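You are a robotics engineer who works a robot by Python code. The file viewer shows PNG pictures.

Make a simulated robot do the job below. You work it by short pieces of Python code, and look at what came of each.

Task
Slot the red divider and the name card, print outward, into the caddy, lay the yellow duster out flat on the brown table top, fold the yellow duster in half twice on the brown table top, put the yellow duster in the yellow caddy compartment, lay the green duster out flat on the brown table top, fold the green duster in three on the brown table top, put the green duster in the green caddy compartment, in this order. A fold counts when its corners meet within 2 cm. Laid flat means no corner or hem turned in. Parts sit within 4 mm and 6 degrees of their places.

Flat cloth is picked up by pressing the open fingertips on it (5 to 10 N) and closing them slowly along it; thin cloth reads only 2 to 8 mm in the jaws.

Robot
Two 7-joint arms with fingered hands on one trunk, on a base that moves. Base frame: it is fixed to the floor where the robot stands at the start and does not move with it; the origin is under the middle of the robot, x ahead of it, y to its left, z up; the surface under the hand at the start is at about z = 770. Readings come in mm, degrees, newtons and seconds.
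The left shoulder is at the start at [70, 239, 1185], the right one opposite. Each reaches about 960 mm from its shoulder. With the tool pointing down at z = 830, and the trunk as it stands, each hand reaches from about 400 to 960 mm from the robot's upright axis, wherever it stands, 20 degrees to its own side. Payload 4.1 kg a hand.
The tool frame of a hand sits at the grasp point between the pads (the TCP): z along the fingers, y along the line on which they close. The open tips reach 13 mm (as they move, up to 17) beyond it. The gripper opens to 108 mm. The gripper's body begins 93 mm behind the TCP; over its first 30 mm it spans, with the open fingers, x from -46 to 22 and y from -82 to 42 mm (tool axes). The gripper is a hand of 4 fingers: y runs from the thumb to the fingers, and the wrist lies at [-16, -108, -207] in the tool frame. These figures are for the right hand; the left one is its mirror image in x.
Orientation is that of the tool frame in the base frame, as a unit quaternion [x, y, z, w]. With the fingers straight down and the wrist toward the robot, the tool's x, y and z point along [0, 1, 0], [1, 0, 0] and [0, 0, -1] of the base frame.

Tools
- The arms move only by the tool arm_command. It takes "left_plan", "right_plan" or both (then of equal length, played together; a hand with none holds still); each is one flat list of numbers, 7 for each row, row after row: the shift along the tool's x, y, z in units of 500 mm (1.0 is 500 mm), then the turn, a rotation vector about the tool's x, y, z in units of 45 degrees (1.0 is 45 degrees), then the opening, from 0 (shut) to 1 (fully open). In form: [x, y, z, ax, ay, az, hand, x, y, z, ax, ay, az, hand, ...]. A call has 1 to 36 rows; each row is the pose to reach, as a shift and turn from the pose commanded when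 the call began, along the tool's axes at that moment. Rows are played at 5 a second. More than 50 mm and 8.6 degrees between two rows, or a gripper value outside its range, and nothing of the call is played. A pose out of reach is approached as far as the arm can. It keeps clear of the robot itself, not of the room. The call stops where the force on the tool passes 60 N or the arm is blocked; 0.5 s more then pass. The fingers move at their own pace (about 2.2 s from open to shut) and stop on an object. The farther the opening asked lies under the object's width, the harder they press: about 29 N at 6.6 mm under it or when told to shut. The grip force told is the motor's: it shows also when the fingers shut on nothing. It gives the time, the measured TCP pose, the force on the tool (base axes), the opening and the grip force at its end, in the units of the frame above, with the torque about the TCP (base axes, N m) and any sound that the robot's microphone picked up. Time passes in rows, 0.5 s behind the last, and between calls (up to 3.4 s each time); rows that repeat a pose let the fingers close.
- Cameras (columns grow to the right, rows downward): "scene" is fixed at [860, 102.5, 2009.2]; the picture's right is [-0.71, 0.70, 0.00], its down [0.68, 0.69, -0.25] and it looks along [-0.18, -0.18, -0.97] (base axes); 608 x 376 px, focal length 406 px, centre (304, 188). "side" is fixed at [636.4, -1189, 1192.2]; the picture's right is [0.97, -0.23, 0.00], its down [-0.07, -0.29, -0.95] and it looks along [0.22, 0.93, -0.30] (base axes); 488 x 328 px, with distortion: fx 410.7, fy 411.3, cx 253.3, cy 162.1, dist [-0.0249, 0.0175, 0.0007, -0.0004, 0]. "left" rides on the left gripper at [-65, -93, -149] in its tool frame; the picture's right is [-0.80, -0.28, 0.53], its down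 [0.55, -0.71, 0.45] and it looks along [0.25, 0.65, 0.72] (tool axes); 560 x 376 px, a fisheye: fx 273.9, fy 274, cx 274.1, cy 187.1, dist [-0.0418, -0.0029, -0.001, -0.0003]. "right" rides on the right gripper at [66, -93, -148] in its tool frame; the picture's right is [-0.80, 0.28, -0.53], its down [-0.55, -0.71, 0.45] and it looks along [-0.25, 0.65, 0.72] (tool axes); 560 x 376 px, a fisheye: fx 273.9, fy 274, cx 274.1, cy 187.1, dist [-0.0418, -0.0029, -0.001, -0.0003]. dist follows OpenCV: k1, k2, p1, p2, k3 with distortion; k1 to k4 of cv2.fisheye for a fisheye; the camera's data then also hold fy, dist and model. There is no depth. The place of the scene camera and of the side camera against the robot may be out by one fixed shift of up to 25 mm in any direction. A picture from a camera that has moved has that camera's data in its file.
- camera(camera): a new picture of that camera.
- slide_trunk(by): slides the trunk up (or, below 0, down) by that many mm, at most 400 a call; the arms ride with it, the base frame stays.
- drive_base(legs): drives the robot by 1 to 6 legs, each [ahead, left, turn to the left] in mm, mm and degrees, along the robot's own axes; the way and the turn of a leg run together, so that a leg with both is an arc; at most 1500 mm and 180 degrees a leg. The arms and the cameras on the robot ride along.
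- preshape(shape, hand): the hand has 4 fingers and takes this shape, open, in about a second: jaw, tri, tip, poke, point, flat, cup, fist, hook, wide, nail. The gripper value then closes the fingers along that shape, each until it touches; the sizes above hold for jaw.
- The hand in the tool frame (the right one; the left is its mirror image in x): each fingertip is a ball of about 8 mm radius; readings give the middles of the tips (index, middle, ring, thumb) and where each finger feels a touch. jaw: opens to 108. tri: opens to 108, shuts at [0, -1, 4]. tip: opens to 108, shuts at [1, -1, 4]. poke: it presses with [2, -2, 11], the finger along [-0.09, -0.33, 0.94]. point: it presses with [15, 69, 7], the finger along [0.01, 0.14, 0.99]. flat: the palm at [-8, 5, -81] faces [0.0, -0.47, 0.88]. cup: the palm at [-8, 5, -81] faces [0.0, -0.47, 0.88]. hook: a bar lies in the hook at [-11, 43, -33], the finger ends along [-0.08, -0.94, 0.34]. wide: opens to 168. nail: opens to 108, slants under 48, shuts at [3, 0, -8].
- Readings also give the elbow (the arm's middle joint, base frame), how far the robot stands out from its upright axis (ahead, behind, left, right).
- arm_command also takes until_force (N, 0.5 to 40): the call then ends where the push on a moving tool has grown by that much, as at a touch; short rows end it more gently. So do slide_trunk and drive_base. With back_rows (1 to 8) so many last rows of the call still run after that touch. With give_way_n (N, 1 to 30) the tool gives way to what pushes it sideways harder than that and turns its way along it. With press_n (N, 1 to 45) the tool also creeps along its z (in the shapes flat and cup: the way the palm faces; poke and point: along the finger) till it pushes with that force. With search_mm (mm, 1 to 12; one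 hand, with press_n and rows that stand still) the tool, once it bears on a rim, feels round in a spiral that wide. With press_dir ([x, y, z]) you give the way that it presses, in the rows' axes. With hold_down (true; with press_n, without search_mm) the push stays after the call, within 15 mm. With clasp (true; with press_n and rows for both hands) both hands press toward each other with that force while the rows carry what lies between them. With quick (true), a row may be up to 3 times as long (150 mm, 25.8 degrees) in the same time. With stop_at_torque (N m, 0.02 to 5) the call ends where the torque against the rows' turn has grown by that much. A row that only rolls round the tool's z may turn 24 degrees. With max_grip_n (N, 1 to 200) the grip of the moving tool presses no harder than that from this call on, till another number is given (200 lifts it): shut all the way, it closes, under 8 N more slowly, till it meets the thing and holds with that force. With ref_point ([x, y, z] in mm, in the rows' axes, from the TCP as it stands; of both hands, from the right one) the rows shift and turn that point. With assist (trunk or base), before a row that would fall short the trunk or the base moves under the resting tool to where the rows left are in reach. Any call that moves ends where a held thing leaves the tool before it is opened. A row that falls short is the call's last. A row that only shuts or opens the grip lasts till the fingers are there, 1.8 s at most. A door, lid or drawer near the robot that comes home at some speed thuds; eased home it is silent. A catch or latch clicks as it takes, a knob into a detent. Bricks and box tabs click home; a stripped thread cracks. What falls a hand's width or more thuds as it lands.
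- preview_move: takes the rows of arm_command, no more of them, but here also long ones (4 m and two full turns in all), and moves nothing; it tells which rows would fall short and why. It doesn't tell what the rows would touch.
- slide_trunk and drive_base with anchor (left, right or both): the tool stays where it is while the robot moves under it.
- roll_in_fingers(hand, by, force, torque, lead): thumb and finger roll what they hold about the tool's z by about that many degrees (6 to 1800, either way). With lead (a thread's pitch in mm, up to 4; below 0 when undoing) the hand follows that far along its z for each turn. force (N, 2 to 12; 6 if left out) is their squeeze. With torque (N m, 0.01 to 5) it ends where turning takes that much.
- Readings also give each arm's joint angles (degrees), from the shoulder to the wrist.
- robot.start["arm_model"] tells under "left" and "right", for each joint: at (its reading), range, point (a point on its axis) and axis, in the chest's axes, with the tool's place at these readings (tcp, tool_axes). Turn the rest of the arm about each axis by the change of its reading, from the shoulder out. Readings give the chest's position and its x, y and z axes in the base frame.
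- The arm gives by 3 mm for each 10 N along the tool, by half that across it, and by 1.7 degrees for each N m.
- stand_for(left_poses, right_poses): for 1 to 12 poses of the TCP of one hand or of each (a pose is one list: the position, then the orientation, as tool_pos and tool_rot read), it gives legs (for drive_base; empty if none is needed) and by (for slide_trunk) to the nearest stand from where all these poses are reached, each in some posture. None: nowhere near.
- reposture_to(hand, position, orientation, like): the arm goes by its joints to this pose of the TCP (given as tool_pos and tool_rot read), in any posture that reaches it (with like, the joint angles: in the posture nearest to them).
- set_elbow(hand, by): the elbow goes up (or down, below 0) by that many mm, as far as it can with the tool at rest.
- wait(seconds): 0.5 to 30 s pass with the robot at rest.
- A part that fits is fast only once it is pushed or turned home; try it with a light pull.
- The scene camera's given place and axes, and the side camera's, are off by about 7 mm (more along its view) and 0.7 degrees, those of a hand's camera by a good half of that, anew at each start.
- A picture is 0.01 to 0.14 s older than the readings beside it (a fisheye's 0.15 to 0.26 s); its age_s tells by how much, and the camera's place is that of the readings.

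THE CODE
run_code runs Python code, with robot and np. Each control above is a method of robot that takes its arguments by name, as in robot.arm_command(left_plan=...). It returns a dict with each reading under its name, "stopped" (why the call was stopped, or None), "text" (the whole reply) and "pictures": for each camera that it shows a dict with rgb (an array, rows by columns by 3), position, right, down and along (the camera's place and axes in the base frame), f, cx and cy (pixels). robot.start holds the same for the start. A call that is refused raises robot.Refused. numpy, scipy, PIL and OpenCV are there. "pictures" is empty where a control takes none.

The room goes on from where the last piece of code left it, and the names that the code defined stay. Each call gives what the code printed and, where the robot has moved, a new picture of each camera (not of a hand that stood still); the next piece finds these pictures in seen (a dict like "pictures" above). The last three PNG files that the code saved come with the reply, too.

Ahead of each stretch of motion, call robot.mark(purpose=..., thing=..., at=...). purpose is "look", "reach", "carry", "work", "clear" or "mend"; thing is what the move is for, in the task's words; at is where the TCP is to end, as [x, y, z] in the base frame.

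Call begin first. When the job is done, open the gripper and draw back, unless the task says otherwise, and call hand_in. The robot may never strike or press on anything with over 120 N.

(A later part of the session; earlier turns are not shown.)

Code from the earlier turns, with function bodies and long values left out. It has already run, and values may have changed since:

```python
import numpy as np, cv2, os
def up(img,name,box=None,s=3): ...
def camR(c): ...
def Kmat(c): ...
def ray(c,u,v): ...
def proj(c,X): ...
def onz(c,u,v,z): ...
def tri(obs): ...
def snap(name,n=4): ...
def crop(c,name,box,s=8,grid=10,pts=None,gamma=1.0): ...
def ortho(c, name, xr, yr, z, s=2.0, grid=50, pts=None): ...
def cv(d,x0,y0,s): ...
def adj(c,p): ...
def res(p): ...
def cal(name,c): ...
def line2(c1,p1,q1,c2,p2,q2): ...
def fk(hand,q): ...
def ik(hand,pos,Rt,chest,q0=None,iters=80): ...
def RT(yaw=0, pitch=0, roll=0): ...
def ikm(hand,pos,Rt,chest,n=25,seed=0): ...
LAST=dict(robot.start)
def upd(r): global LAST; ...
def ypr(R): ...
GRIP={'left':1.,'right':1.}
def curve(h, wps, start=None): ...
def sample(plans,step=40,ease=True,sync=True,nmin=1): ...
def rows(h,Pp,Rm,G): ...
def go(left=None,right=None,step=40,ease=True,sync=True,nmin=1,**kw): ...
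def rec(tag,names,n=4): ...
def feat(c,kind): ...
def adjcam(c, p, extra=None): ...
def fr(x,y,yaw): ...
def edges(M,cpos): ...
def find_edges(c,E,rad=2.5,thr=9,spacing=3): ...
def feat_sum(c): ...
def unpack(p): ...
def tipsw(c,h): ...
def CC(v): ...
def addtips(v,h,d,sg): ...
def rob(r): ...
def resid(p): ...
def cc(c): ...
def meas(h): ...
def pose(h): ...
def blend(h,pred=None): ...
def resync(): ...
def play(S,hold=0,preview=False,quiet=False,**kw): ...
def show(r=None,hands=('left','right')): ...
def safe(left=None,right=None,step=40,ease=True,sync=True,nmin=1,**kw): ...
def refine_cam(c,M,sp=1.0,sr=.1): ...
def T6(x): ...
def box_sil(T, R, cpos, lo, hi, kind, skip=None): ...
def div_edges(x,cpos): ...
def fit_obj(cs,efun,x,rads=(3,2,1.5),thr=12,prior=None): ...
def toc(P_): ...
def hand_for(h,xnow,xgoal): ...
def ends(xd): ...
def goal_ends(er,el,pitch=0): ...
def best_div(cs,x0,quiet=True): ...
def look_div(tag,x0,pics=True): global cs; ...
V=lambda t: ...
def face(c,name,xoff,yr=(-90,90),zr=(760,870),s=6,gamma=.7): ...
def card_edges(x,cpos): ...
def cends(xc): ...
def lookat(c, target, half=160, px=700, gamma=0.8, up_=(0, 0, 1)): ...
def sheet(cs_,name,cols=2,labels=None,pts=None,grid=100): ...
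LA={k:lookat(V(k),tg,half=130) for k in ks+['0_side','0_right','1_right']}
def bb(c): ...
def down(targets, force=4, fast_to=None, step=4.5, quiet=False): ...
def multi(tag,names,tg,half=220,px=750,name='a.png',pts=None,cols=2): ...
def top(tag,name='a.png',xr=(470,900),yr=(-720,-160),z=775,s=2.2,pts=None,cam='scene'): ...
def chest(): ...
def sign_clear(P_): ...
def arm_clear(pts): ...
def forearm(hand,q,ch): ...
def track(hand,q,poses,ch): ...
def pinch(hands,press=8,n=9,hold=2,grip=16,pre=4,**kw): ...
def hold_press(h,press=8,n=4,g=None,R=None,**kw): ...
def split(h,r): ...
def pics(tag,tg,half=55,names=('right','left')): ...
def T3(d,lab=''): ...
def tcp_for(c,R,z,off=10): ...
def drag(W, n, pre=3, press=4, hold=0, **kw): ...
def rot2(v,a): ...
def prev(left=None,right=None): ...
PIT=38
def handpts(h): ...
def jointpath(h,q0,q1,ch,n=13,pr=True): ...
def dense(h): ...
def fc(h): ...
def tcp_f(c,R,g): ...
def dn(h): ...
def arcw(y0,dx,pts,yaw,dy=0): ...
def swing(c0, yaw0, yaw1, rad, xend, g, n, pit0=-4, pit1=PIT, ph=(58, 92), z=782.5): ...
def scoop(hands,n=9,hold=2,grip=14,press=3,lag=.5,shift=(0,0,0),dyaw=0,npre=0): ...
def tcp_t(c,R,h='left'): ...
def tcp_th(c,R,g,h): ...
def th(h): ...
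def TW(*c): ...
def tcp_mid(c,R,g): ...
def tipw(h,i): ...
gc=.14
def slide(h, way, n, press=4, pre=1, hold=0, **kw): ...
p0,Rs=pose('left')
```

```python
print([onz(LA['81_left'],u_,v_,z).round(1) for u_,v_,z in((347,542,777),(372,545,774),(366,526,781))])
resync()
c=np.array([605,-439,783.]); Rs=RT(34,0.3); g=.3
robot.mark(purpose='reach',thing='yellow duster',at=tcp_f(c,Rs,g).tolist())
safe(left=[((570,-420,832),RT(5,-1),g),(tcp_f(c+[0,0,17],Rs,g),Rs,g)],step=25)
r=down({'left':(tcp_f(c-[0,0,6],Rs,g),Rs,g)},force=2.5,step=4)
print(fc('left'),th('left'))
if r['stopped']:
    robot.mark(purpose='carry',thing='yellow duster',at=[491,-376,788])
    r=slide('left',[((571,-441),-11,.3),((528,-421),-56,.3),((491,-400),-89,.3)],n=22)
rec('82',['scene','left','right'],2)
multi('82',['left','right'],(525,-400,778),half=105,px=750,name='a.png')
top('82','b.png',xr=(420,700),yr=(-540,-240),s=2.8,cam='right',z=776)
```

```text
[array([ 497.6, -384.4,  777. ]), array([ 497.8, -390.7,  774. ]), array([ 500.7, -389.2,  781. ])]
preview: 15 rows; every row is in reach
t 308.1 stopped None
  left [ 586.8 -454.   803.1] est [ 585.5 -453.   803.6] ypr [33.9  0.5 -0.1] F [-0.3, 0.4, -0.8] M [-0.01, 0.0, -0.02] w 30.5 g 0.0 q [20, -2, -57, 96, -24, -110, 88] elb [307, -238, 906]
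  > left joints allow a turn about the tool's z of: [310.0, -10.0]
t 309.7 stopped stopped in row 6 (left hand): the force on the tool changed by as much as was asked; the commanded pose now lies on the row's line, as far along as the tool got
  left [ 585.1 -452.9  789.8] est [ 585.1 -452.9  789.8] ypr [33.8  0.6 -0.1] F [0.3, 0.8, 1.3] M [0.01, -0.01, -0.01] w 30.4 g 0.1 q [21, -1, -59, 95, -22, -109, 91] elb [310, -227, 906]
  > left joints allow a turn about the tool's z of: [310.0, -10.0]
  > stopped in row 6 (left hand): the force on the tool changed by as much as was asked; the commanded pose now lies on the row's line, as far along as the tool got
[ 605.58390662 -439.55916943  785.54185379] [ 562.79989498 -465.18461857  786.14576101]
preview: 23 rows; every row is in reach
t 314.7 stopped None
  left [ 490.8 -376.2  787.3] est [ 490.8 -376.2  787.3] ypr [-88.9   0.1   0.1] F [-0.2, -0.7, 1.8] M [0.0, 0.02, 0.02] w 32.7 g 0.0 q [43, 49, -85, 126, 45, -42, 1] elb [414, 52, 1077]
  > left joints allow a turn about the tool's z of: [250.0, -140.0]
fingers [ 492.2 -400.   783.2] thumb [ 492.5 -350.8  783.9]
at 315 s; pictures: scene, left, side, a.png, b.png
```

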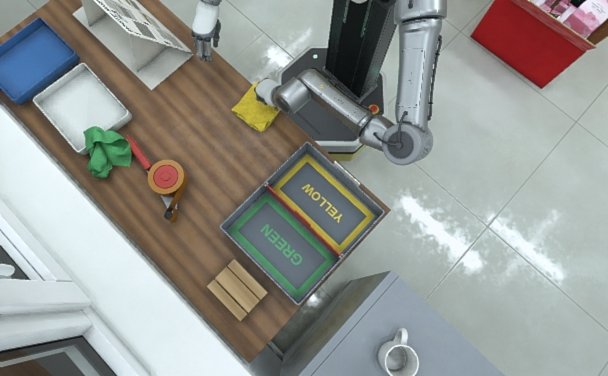

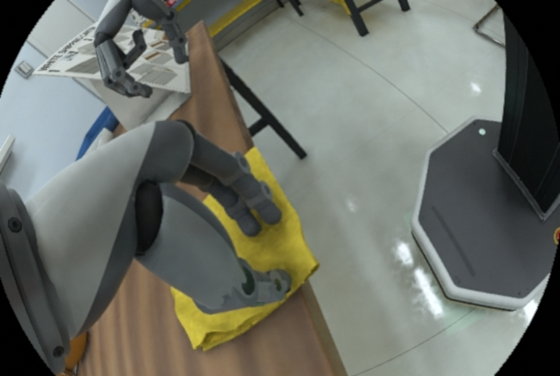

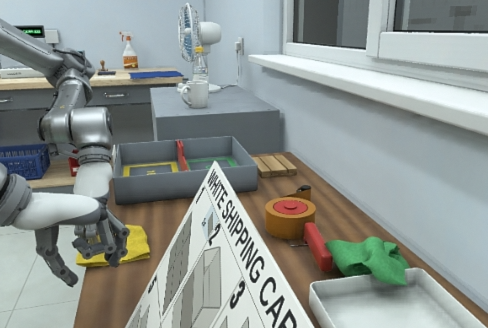

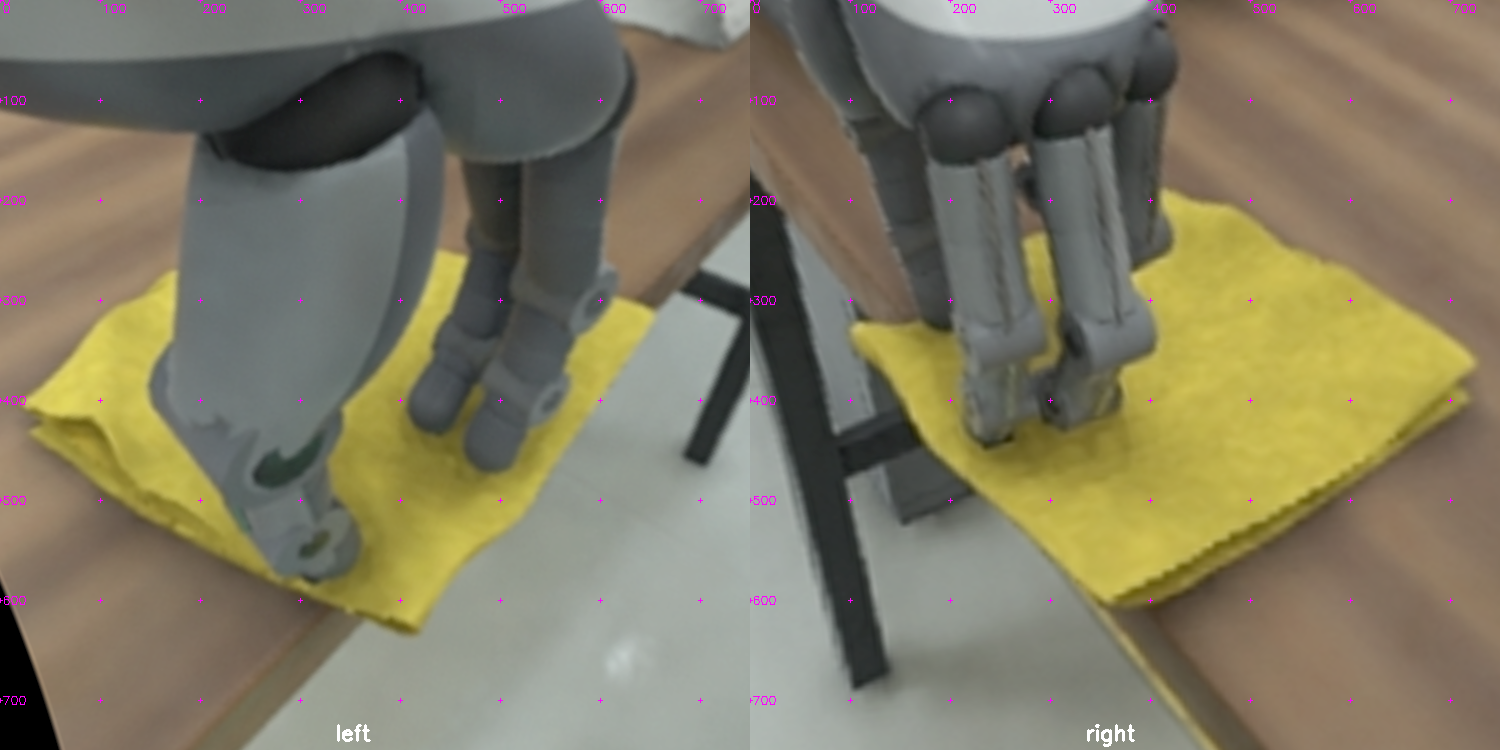

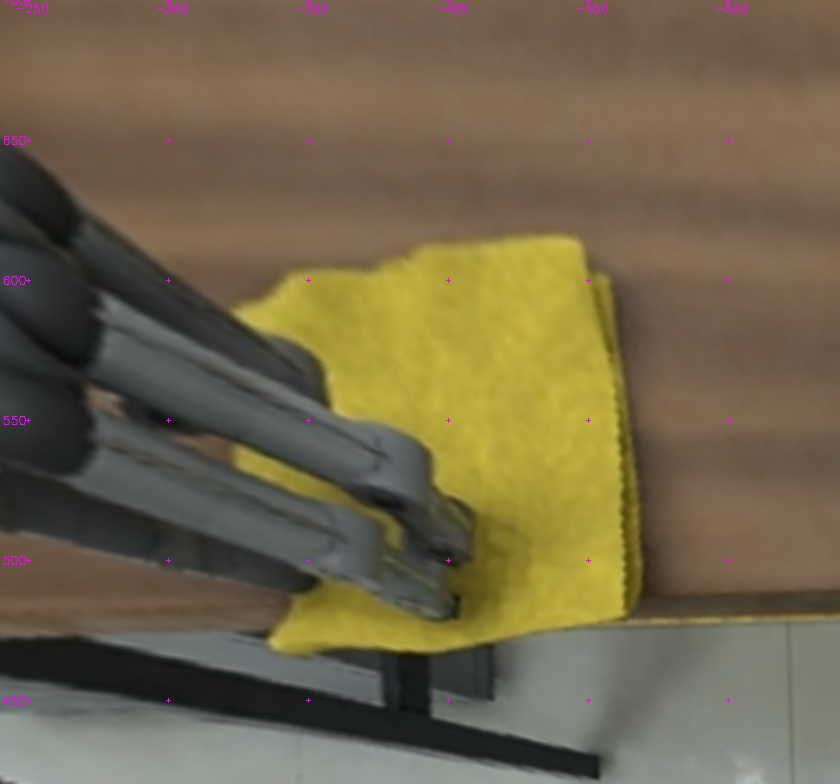

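```python
p0,Rs=pose('left'); Rg=RT(4,PIT); f=np.array([496,-401,783.5])
robot.mark(purpose='reach',thing='yellow duster',at=[483,-401,780])
safe(left=[(p0+[0,0,16],Rs,.3),(tcp_f(f+[-2,0,28],RT(-45,2),.35),RT(-45,2),.35),(tcp_f(f+[-2,0,26],RT(-10,18),.45),RT(-10,18),.45),(tcp_f(f+[0,0,13],Rg,.45),Rg,.45)],step=25)
r=down({'left':(tcp_f(f-[0,0,5],Rg,.45),Rg,.45)},force=2,step=4)
print(fc('left'))
rec('83',['left','right'],2)
if r['stopped'] and abs(fc('left')[2]-783.5)<3.5:
    r=scoop(['left'],n=8,shift=(491-fc('left')[0],0,0),npre=1,lag=.7,press=4,grip=12,hold=3)
rec('84',['scene','left','right'],2)
multi('84',['left','right'],(490,-400,778),half=80,px=750,name='a.png')
multi('83',['left','right'],(490,-400,778),half=80,px=750,name='b.png')
```

```text
preview: 26 rows; every row is in reach
t 320.5 stopped None
  left [ 469.7 -401.6  777.8] est [ 468.6 -402.5  779.2] ypr [ 4.  37.9  0.2] F [-0.7, -0.3, -0.6] M [-0.02, 0.0, 0.02] w 47.1 g 0.1 q [-7, 18, -70, 102, -77, -72, 93] elb [124, -98, 887]
  > left joints allow a turn about the tool's z of: [250.0, -60.0]
t 322.3 stopped stopped in row 5 (left hand): the force on the tool changed by as much as was asked; the commanded pose now lies on the row's line, as far along as the tool got
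  left [ 467.5 -403.3  764.5] est [ 467.5 -403.3  764.5] ypr [ 4.  37.9  0.1] F [0.2, 0.2, 1.3] M [0.02, -0.06, 0.01] w 48.1 g 0.2 q [-7, 18, -70, 100, -78, -72, 96] elb [125, -94, 886]
  > left joints allow a turn about the tool's z of: [240.0, -60.0]
  > stopped in row 5 (left hand): the force on the tool changed by as much as was asked; the commanded pose now lies on the row's line, as far along as the tool got
[ 495.27641872 -401.6034881   781.09148608]
t 325.6 stopped None
  left [ 483.5 -402.1  779.6] est [ 483.5 -402.1  779.6] ypr [ 4.  38.1 -0.3] F [-0.32, 0.2, 7.32] M [-0.08, -0.11, 0.01] w 0.0 g 12.1 q [-6, 18, -69, 102, -76, -71, 93] elb [132, -97, 885]
  > left joints allow a turn about the tool's z of: [240.0, -60.0]
left tips [[-11.5, 7.8, 7.2], [9.2, 9.0, 5.3], [27.0, -8.4, -63.8], [-0.6, -11.2, 3.5]] fc [ 494.  -402.5  779.9]
at 326 s; pictures: scene, left, side, a.png, b.png
```

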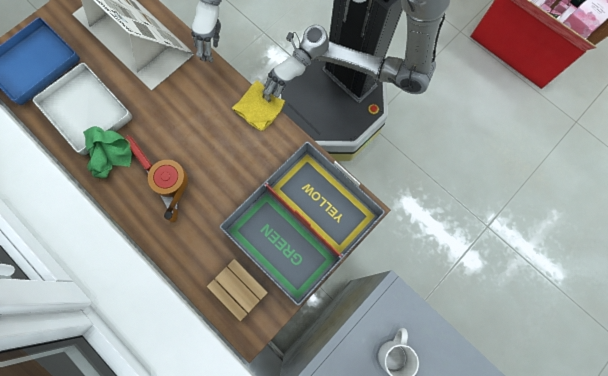

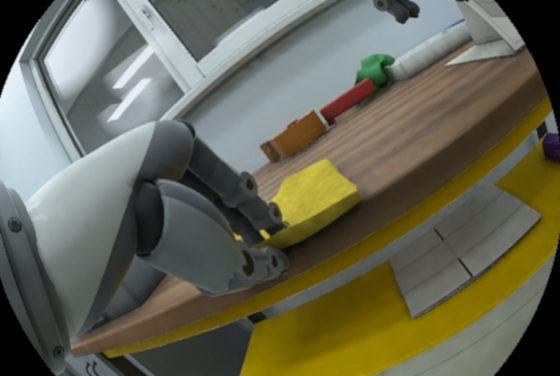

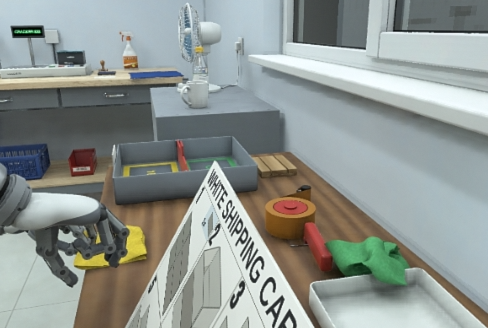

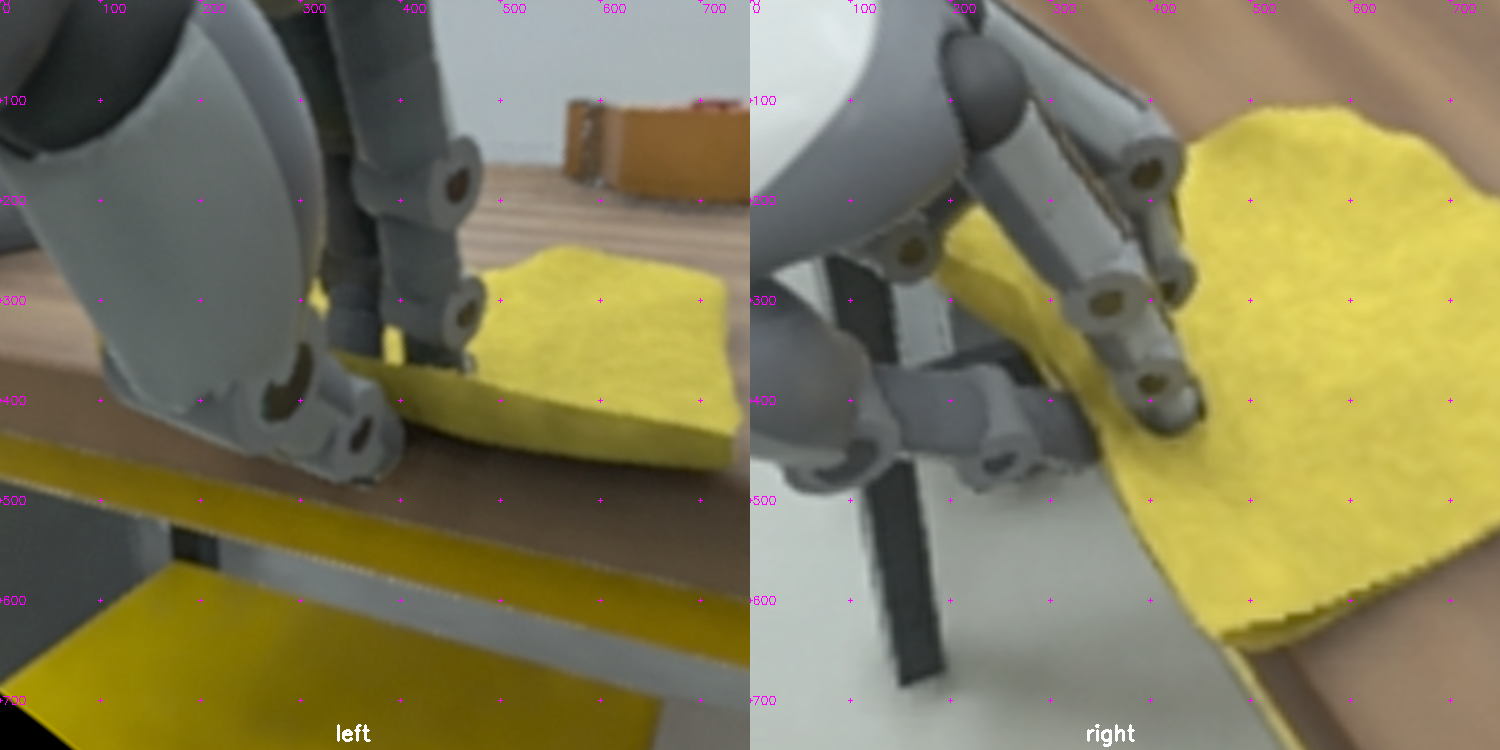

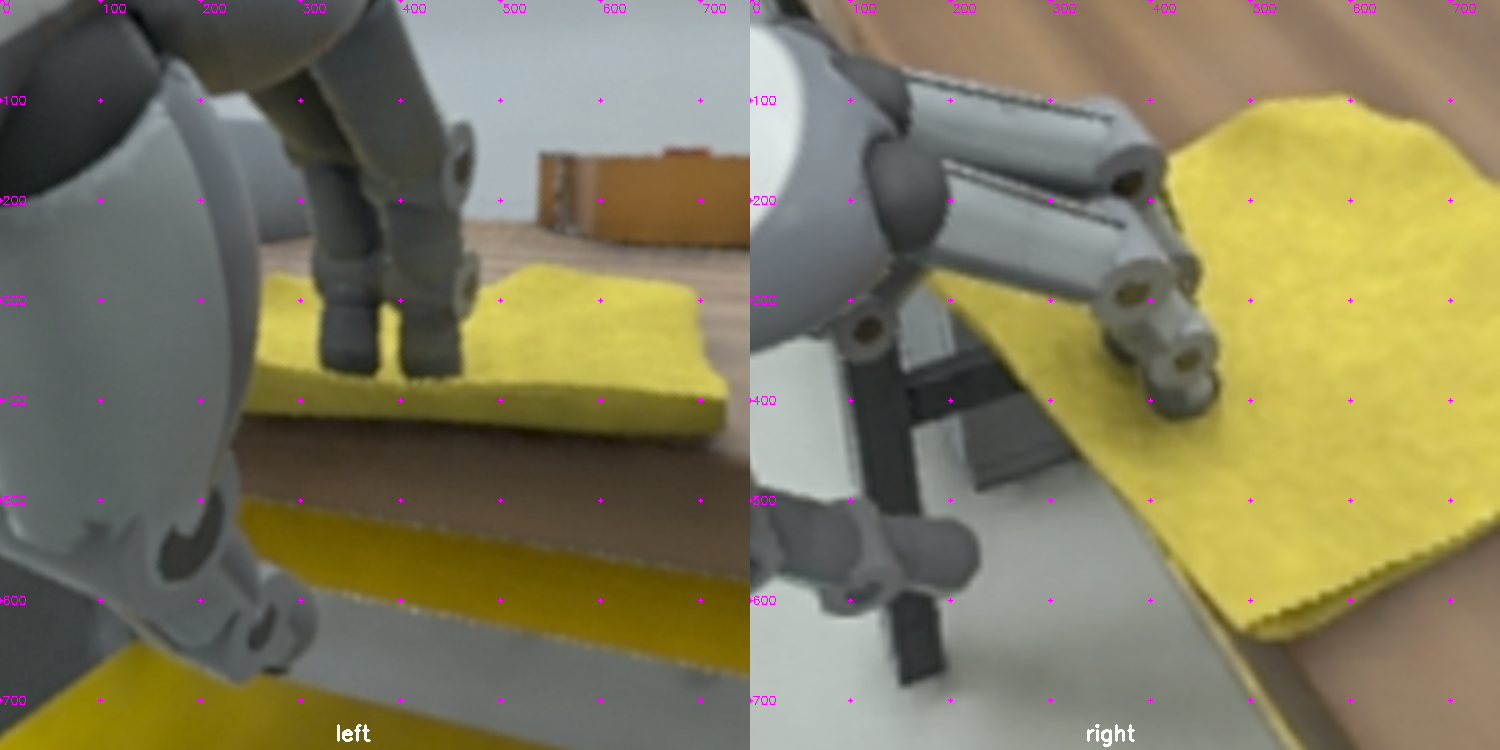

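```python
robot.mark(purpose='carry',thing='yellow duster',at=[611,-110,985])
wl=[((484,-402,800),RT(4,38),0),((505,-400,850),RT(0,36),0),((545,-375,925),RT(-20,30),0),((595,-270,985),RT(-60,25),0),((611,-120,985),RT(-88,22),0)]
safe(left=wl,step=30)
rec('85',['scene','left','right','side'],3)
multi('85',['left','side','scene'],(611,-130,915),half=130,px=600,name='a.png',cols=3)
```

```text
preview: 20 rows; every row is in reach
t 331.1 stopped None
  left [ 611.5 -118.9  982.5] est [ 611.2 -119.7  984.2] ypr [-87.9  21.6  -0.2] F [0.9, 0.4, -1.1] M [0.0, 0.0, 0.01] w 0.0 g 12.1 q [83, 83, -124, 99, 4, 50, 51] elb [359, 143, 1338]
  > left joints allow a turn about the tool's z of: [360.0, -190.0]
at 332 s; pictures: scene, left, side, a.png
```

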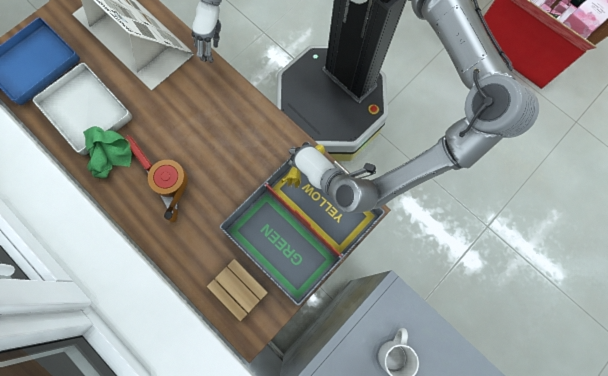

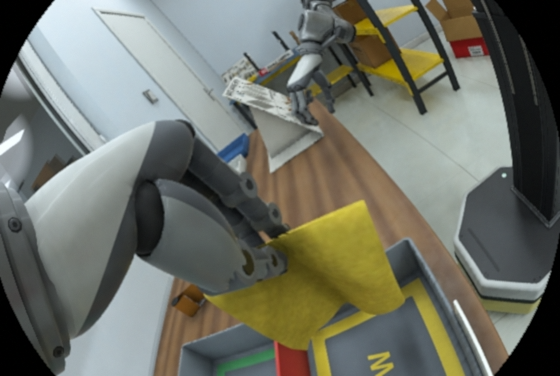

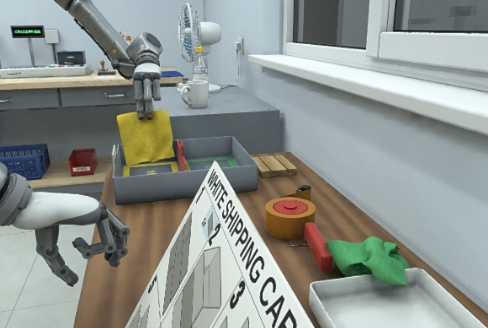

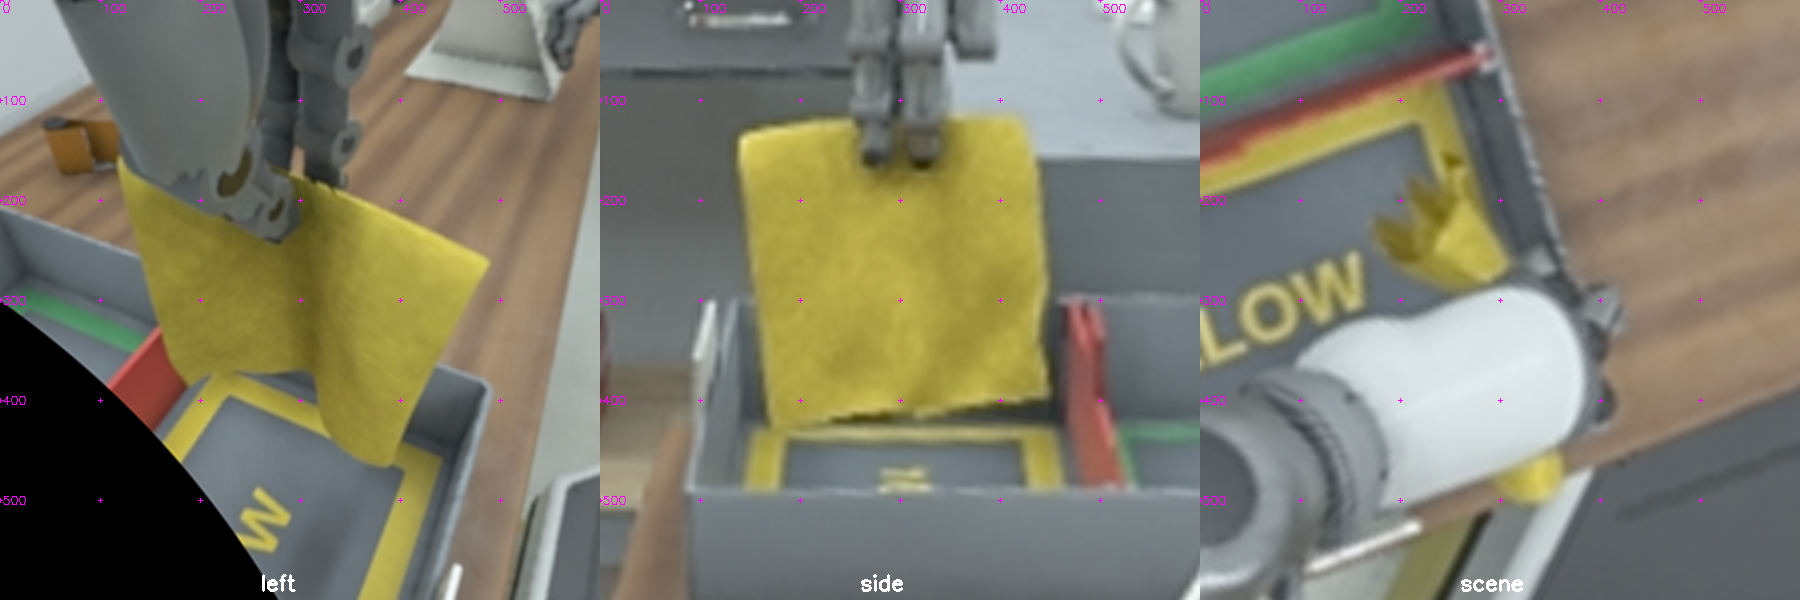

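```python
robot.mark(purpose='carry',thing='yellow duster',at=[604,48,798])
wl=[((x_,y_,z_),RT(-88.3,pt),0) for x_,y_,z_,pt in((609,-132,940,24),(609,-132,910,25),(608,-98,894,25),(607,-58,870,22),(606,-8,833,14),(604,32,806,7),(604,48,798,4))]
safe(left=wl,step=20)
rec('86',['scene','left','right','side'],3)
multi('86',['left','scene'],(606,-20,780),half=130,px=750,name='a.png')
```

```text
preview: 16 rows; every row is in reach
t 335.3 stopped None
  left [602.4  48.5 796. ] est [603.5  48.2 797.4] ypr [-87.9   3.9  -0.2] F [-0.6, -1.0, 0.7] M [-0.04, 0.01, 0.02] w 0.0 g 11.8 q [64, 73, -125, 71, 1, 54, 38] elb [383, 139, 1244]
  > left joints allow a turn about the tool's z of: [240.0, -220.0]
at 335 s; pictures: scene, left, side, a.png
```

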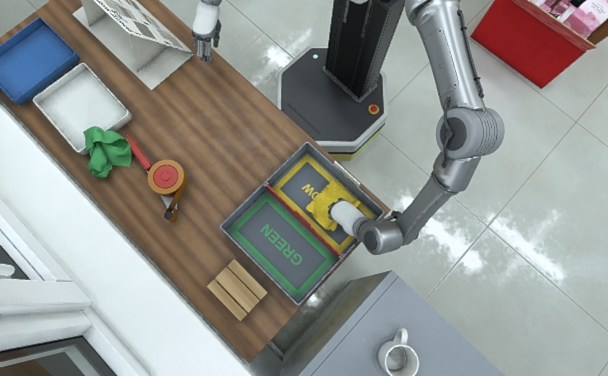

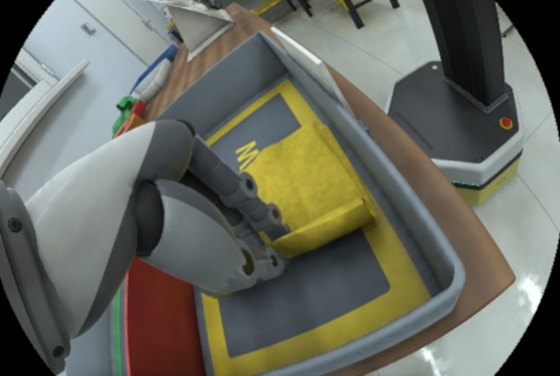

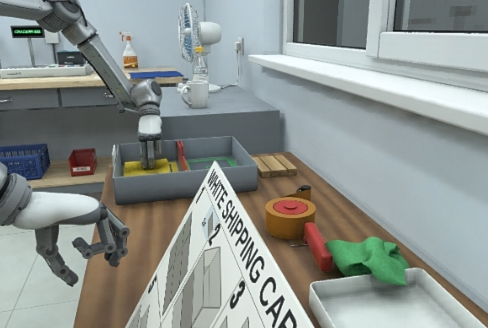

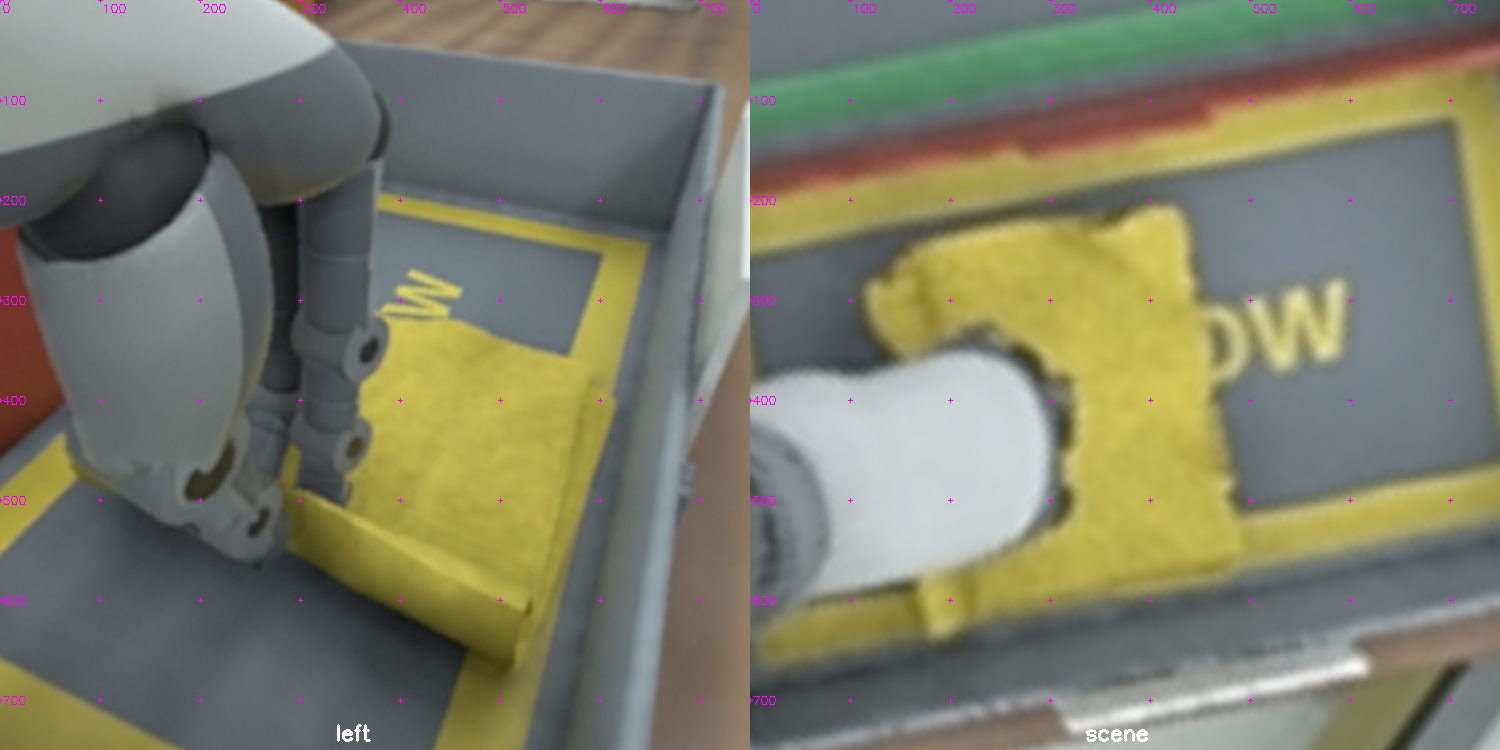

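```python
robot.mark(purpose='clear',thing='yellow duster',at=[600,-250,930])
p0,Rs=pose('left'); k=np.arange(1,9); s=np.minimum(1,k/4); sl=np.clip((k-.7)/4,0,1); u=np.clip((k-5)/3,0,1)
S={'left':(p0+np.outer(sl,[0,14,1])+np.outer(u**1.5,[0,0,40]),np.array([Rs]*8),.38*s)}
r=play(S,quiet=True)
safe(left=[((602,50,900),RT(-85,4),.38),((600,-90,935),RT(-60,4),.38),((600,-250,930),RT(-30,4),.38)],step=40)
rec('87',['scene','left','right','side'],4)
top('87','a.png',xr=(490,720),yr=(-130,150),s=3.6,z=780)
multi('87',['left','scene'],(990,-620,800),half=170,px=750,name='b.png')
```

```text
preview: 11 rows; every row is in reach
t 340.6 stopped None
  left [ 598.6 -249.7  929.5] est [ 599.6 -249.9  929.8] ypr [-30.2   3.6  -0.2] F [0.0, 0.1, 0.0] M [0.01, 0.01, 0.01] w 41.1 g 0.2 q [84, 70, -125, 134, 0, -41, 103] elb [434, 94, 1319]
  > left joints allow a turn about the tool's z of: [340.0, -100.0]
at 341 s; pictures: scene, left, side, a.png, b.png
```

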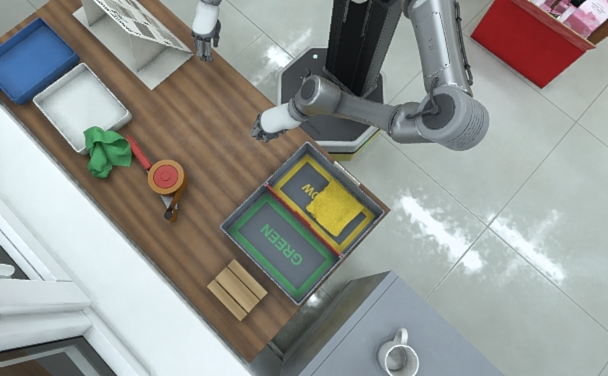

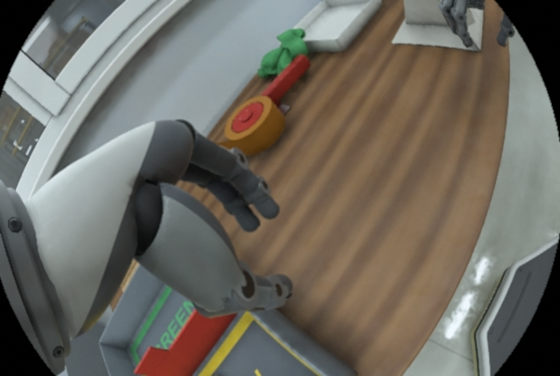

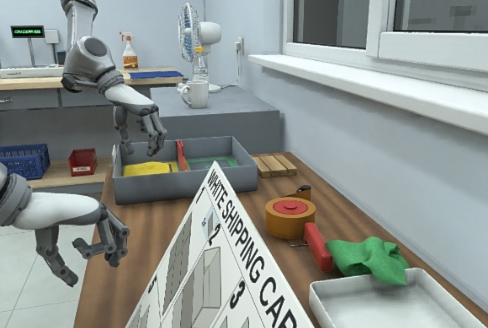

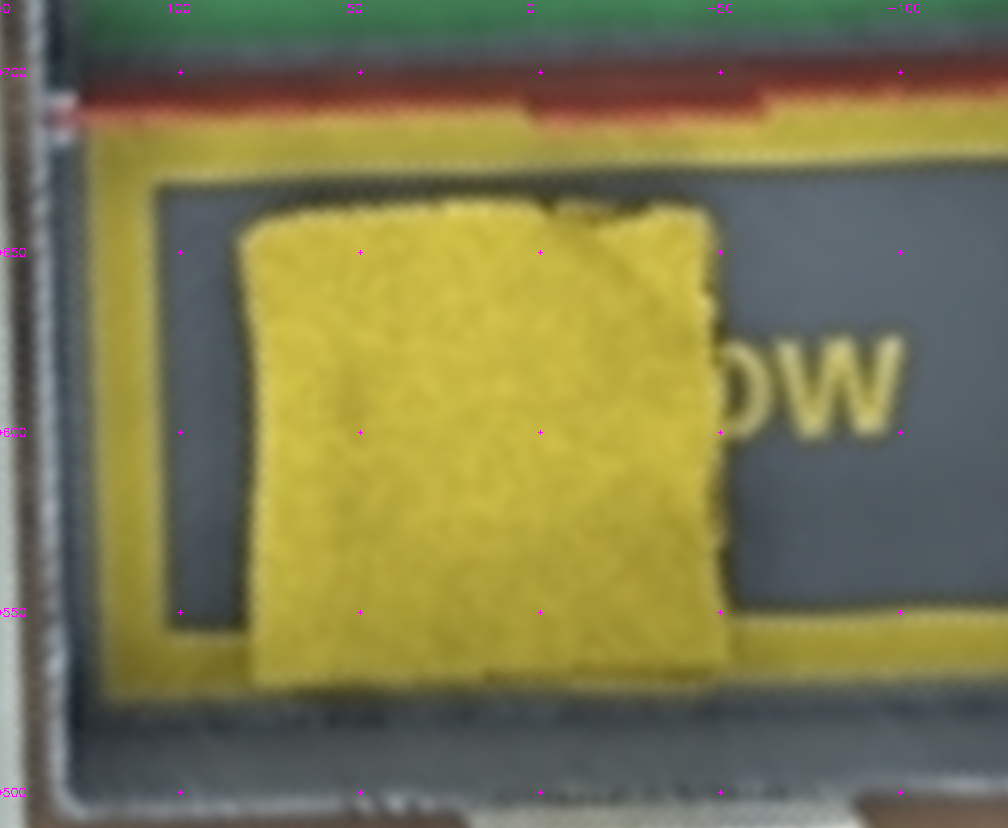

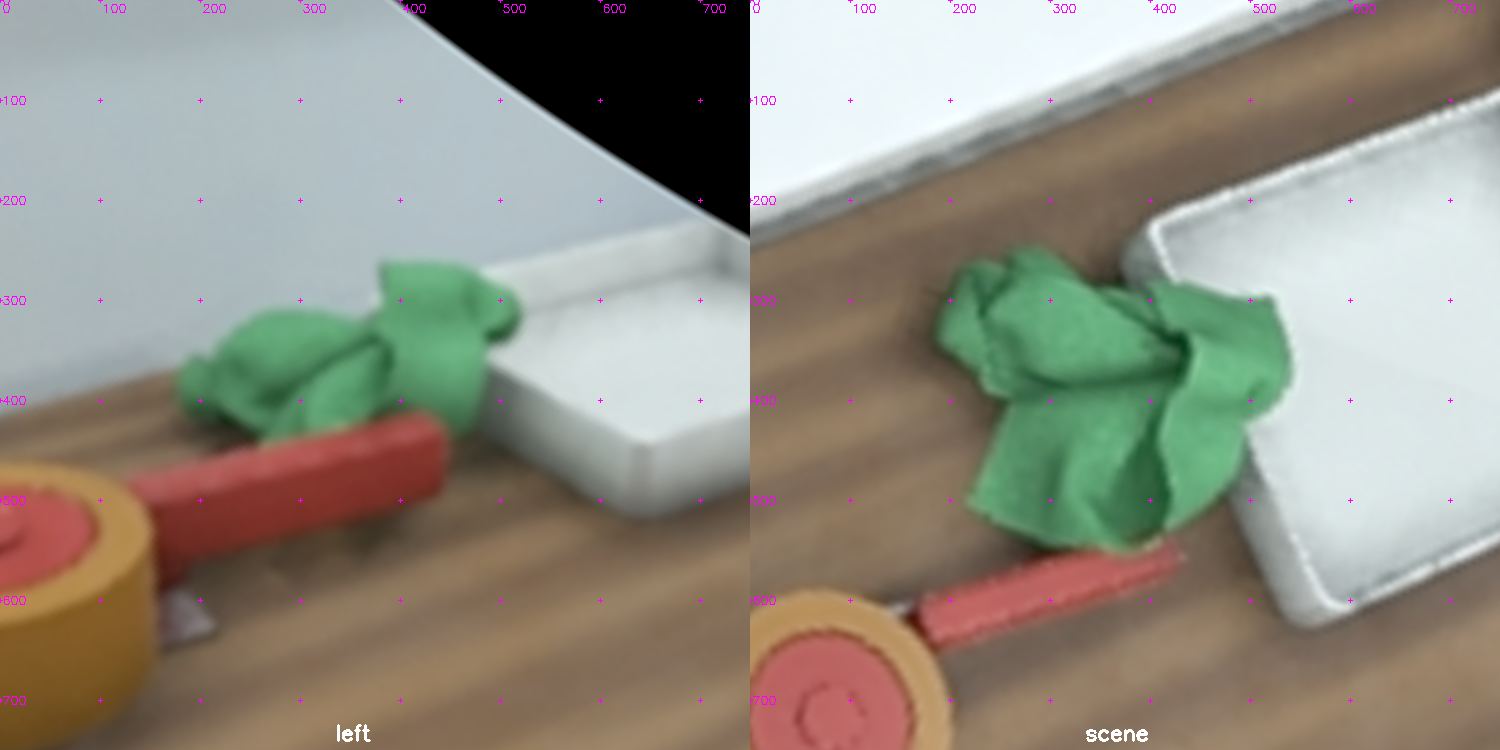

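```python
qL=np.array(LAST['left_joint angles']); qR=np.array(LAST['right_joint angles'])
for bx,by,cz in((230,-426,1260),(230,-426,1340),(260,-400,1380),(260,-500,1380),(290,-400,1420)):
    ch=np.array([bx+7,by,cz]); print('base',bx,by,cz)
    for yw in(0,-25):
        q=track('right',qR,[((bx+470,-520,900),RT(10,0)),((920,-620,900),RT(yw,0)),((996,-690,822),RT(yw,0))],ch)
    q=track('left',qL,[((bx+520,-300,900),RT(-20,0)),((968,-530,785),RT(-30,0))],ch)
top('87','a.png',xr=(860,1120),yr=(-780,-460),s=3.4,z=800)
multi('87',['side'],(990,-620,800),half=140,px=800,name='b.png',cols=1)
```

```text
base 230 -426 1260
   (700, -520, 900) [38, 44, -73, 138, 12, -92, 81] err 0 elb [ 546. -885. 1048.] sign 99
   (920, -620, 900) [48, 48, -62, 105, 30, -70, 70] err 0 elb [ 586. -892. 1109.] sign 37
   (996, -690, 822) [48, 44, -64, 80, 33, -51, 59] err 0 elb [ 595. -869. 1094.] sign 7
   (700, -520, 900) [38, 44, -73, 138, 12, -92, 81] err 0 elb [ 546. -885. 1048.] sign 99
   (920, -620, 900) [47, 40, -60, 102, 24, -90, 89] err 0 elb [ 599. -851. 1081.] sign 27
   (996, -690, 822) [48, 38, -62, 77, 24, -69, 82] err 0 elb [ 604. -836. 1074.] sign 1
   (750, -300, 900) [84, 56, -123, 131, 10, -54, 111] err 0 elb [ 636.   33. 1297.] sign 433
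   (968, -530, 785) [83, 8, -127, 59, 48, -18, 89] err 0 elb [ 695. -258. 1193.] sign 279
base 230 -426 1340
   (700, -520, 900) [31, 42, -76, 128, 3, -83, 80] err 0 elb [ 509. -881. 1091.] sign 130
   (920, -620, 900) [44, 44, -66, 96, 23, -62, 71] err 0 elb [ 574. -876. 1152.] sign 47
   (996, -690, 822) [46, 37, -68, 67, 30, -41, 60] err 0 elb [ 594. -838. 1140.] sign 29
   (700, -520, 900) [31, 42, -76, 128, 3, -83, 80] err 0 elb [ 509. -881. 1091.] sign 130
   (920, -620, 900) [42, 36, -61, 93, 17, -82, 89] err 0 elb [ 579. -833. 1119.] sign 44
   (996, -690, 822) [45, 31, -63, 64, 19, -59, 82] err 0 elb [ 596. -803. 1119.] sign 18
   (750, -300, 900) [73, 51, -122, 121, 2, -53, 113] err 0 elb [ 639.   25. 1307.] sign 433
   (968, -530, 785) [74, -3, -140, 38, 62, -9, 84] err 0 elb [ 657. -303. 1196.] sign 273
base 260 -400 1380
   (730, -520, 900) [27, 44, -76, 123, -1, -75, 80] err 0 elb [ 514. -872. 1129.] sign 131
   (920, -620, 900) [39, 46, -68, 97, 18, -58, 74] err 0 elb [ 576. -870. 1180.] sign 52
   (996, -690, 822) [42, 39, -70, 67, 25, -36, 64] err 0 elb [ 601. -828. 1167.] sign 41
   (730, -520, 900) [27, 44, -76, 123, -1, -75, 80] err 0 elb [ 514. -872. 1129.] sign 131
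   (920, -620, 900) [36, 38, -62, 95, 13, -78, 91] err 0 elb [ 578. -829. 1143.] sign 52
   (996, -690, 822) [40, 33, -64, 65, 16, -55, 85] err 0 elb [ 601. -795. 1142.] sign 28
   (780, -300, 900) [69, 45, -121, 115, 1, -54, 114] err 0 elb [ 678.   24. 1308.] sign 433
   (968, -530, 785) [67, -11, -143, 27, 72, -10, 74] err 0 elb [ 648. -307. 1191.] sign 262
base 260 -500 1380
   (730, -520, 900) [31, 29, -78, 116, -1, -84, 80] err 0 elb [ 546. -882. 1088.] sign 101
   (920, -620, 900) [40, 34, -67, 94, 15, -67, 75] err 0 elb [ 601. -899. 1145.] sign 42
   (996, -690, 822) [42, 30, -68, 67, 19, -45, 68] err 0 elb [ 614. -873. 1143.] sign 33
   (730, -520, 900) [31, 29, -78, 116, -1, -84, 80] err 0 elb [ 546. -882. 1088.] sign 101
   (920, -620, 900) [38, 25, -62, 89, 8, -85, 91] err 0 elb [ 598. -849. 1115.] sign 40
   (996, -690, 822) [42, 23, -63, 62, 12, -62, 87] err 0 elb [ 615. -831. 1124.] sign 22
   (780, -300, 900) [66, 59, -121, 115, -7, -43, 113] err 0 elb [ 6.26e+02 -1.00e+00  1.33e+03] sign 433
   (968, -530, 785) [67, 10, -126, 48, 23, -13, 101] err 0 elb [ 693. -286. 1214.] sign 283
base 290 -400 1420
   (760, -520, 900) [25, 43, -77, 117, -4, -70, 80] err 0 elb [ 530. -864. 1154.] sign 129
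   (920, -620, 900) [34, 45, -69, 96, 12, -56, 77] err 0 elb [ 584. -870. 1198.] sign 55
   (996, -690, 822) [38, 38, -71, 66, 19, -34, 69] err 0 elb [ 612. -827. 1186.] sign 49
   (760, -520, 900) [25, 43, -77, 117, -4, -70, 80] err 0 elb [ 530. -864. 1154.] sign 129
   (920, -620, 900) [31, 37, -63, 94, 8, -76, 92] err 0 elb [ 581. -828. 1160.] sign 57
   (996, -690, 822) [36, 32, -64, 64, 11, -53, 88] err 0 elb [ 609. -794. 1160.] sign 37
   (810, -300, 900) [65, 43, -120, 109, -2, -52, 115] err 0 elb [ 701.   18. 1316.] sign 434
   (968, -530, 785) [60, -14, -145, 20, 70, -9, 75] err 3 elb [ 647. -312. 1193.] sign 262
at 341 s; pictures: a.png, b.png
```

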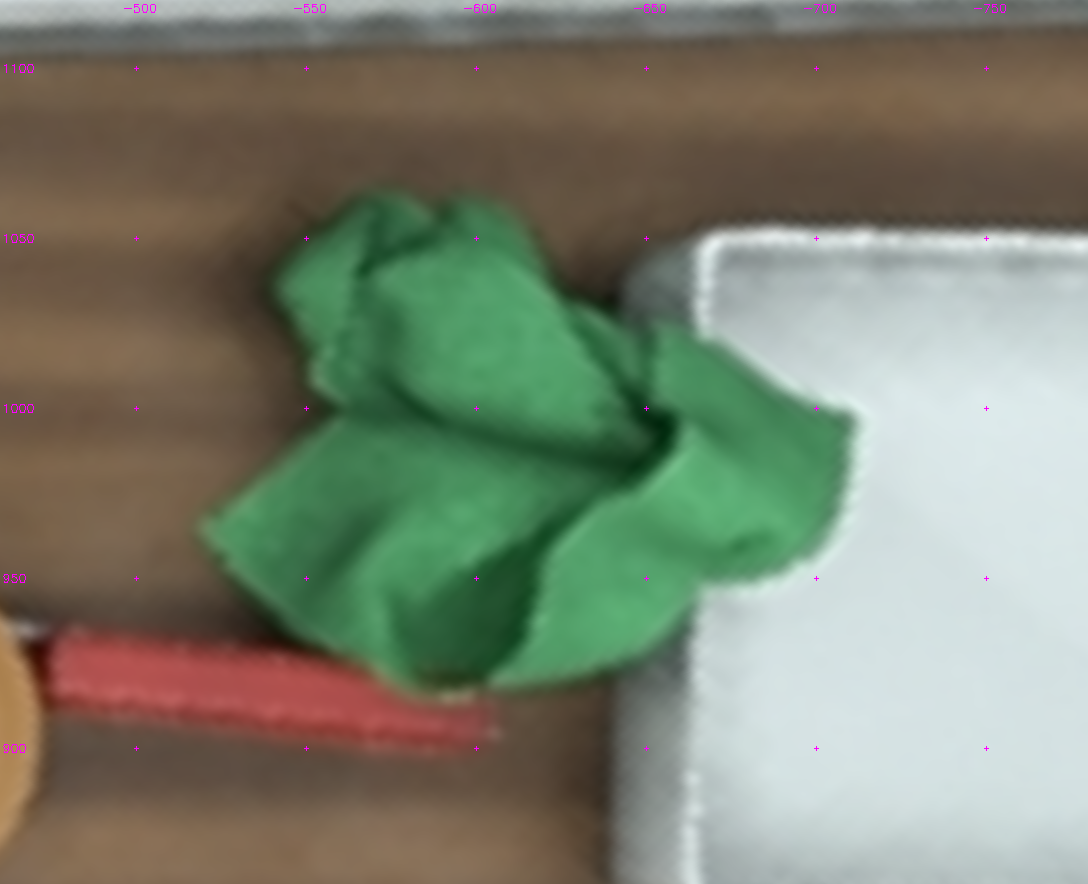

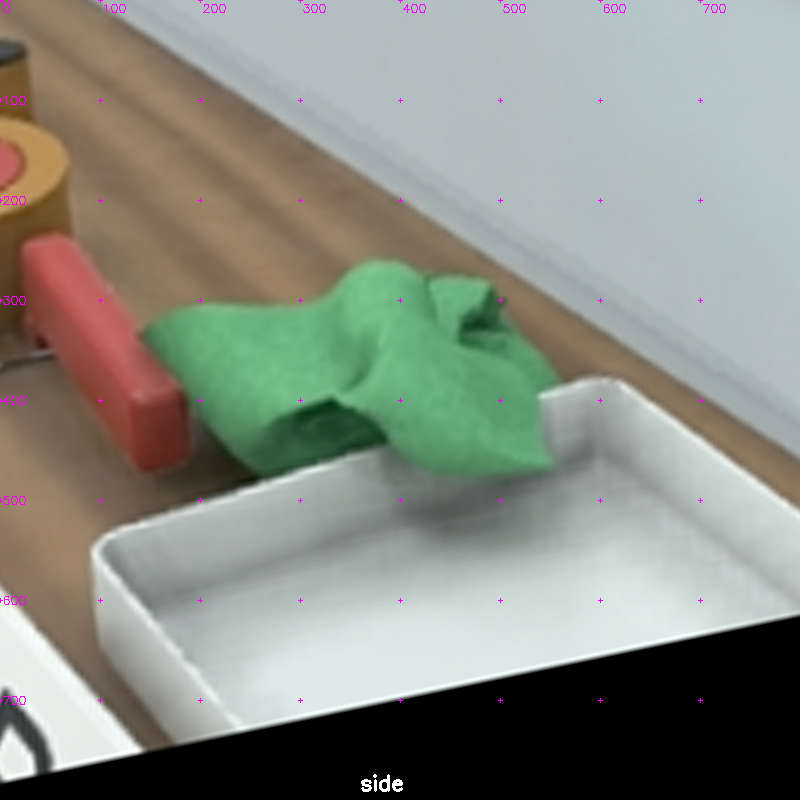

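```python
robot.mark(purpose='reach',thing='green duster',at=[930,-545,930])
print('clearance after the drive'); track('right',qR,[((548,-530,835),RT(15,10))],chest())
q_,_,_,_=ik('right',(548,-530,835),RT(15,10),chest(),qR); print(forearm('right',q_,chest()+[160,-44,0]))
safe(left=[((700,-390,945),RT(-35,2),.38)],right=[((548,-530,835),RT(15,10),.42)],step=35)
r=upd(robot.drive_base(legs=[[160,-44,0]])); resync(); show(r); print(LAST['robot x, y, heading'],chest())
safe(left=[((935,-545,925),RT(-38,0),.38)],step=30)
rec('88',['scene','left','right','side'],3)
multi('88',['left','right'],(990,-610,800),half=130,px=750,name='a.png')
```

```text
clearance after the drive
   (548, -530, 835) [25, 46, -76, 131, -12, -75, 78] err 0 elb [ 328. -908. 1008.] sign 215
(np.float64(91.82340263769052), array([ 528.39748942, -613.2632132 ,  975.9669935 ]))
preview: 6 rows; every row is in reach
t 342.3 stopped None
  left [ 699.6 -390.2  945.6] est [ 699.9 -390.1  945.2] ypr [-35.    1.7  -0.1] F [0.2, -0.7, -0.5] M [0.0, -0.01, 0.0] w 41.1 g 0.0 q [96, 46, -122, 115, 22, -34, 101] elb [533, -44, 1348]
  right [ 547.5 -529.7  834. ] est [ 547.8 -529.9  834.7] ypr [14.8 10.  -0.4] F [0.4, 0.0, 1.1] M [-0.02, -0.01, 0.02] w 44.1 g 0.1 q [25, 46, -76, 131, -12, -76, 78] elb [327, -906, 1006]
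  > left joints allow a turn about the tool's z of: [360.0, -120.0]
  > right joints allow a turn about the tool's z of: [80.0, -110.0]
t 344.0 stopped None
  left [ 859.3 -432.7  947.3] est [ 859.3 -432.7  947.3] ypr [-35.2   2.   -0.1] F [0.4, -0.1, 1.1] M [0.03, -0.01, 0.01] w 41.1 g 0.1 q [96, 46, -122, 116, 22, -34, 101] elb [693, -87, 1349]
  right [ 706.9 -573.3  835.8] est [ 706.9 -573.3  835.8] ypr [14.8 10.1 -0.3] F [-1.1, 0.2, 0.3] M [-0.04, -0.01, 0.01] w 44.1 g 0.0 q [25, 46, -76, 131, -13, -76, 78] elb [485, -950, 1004]
[251.2, -465.9, -0.0] [ 255.3 -468.2 1257.7]
preview: 6 rows; every row is in reach
t 346.1 stopped None
  left [ 937.2 -546.2  923.7] est [ 935.7 -545.4  924.6] ypr [-37.5  -0.1  -0.1] F [0.6, 1.2, -0.4] M [-0.01, -0.02, -0.02] w 41.1 g 0.1 q [100, 25, -124, 91, 40, -22, 95] elb [726, -225, 1338]
  > left joints allow a turn about the tool's z of: [80.0, -130.0]
at 346 s; pictures: scene, right, left, side, a.png
```

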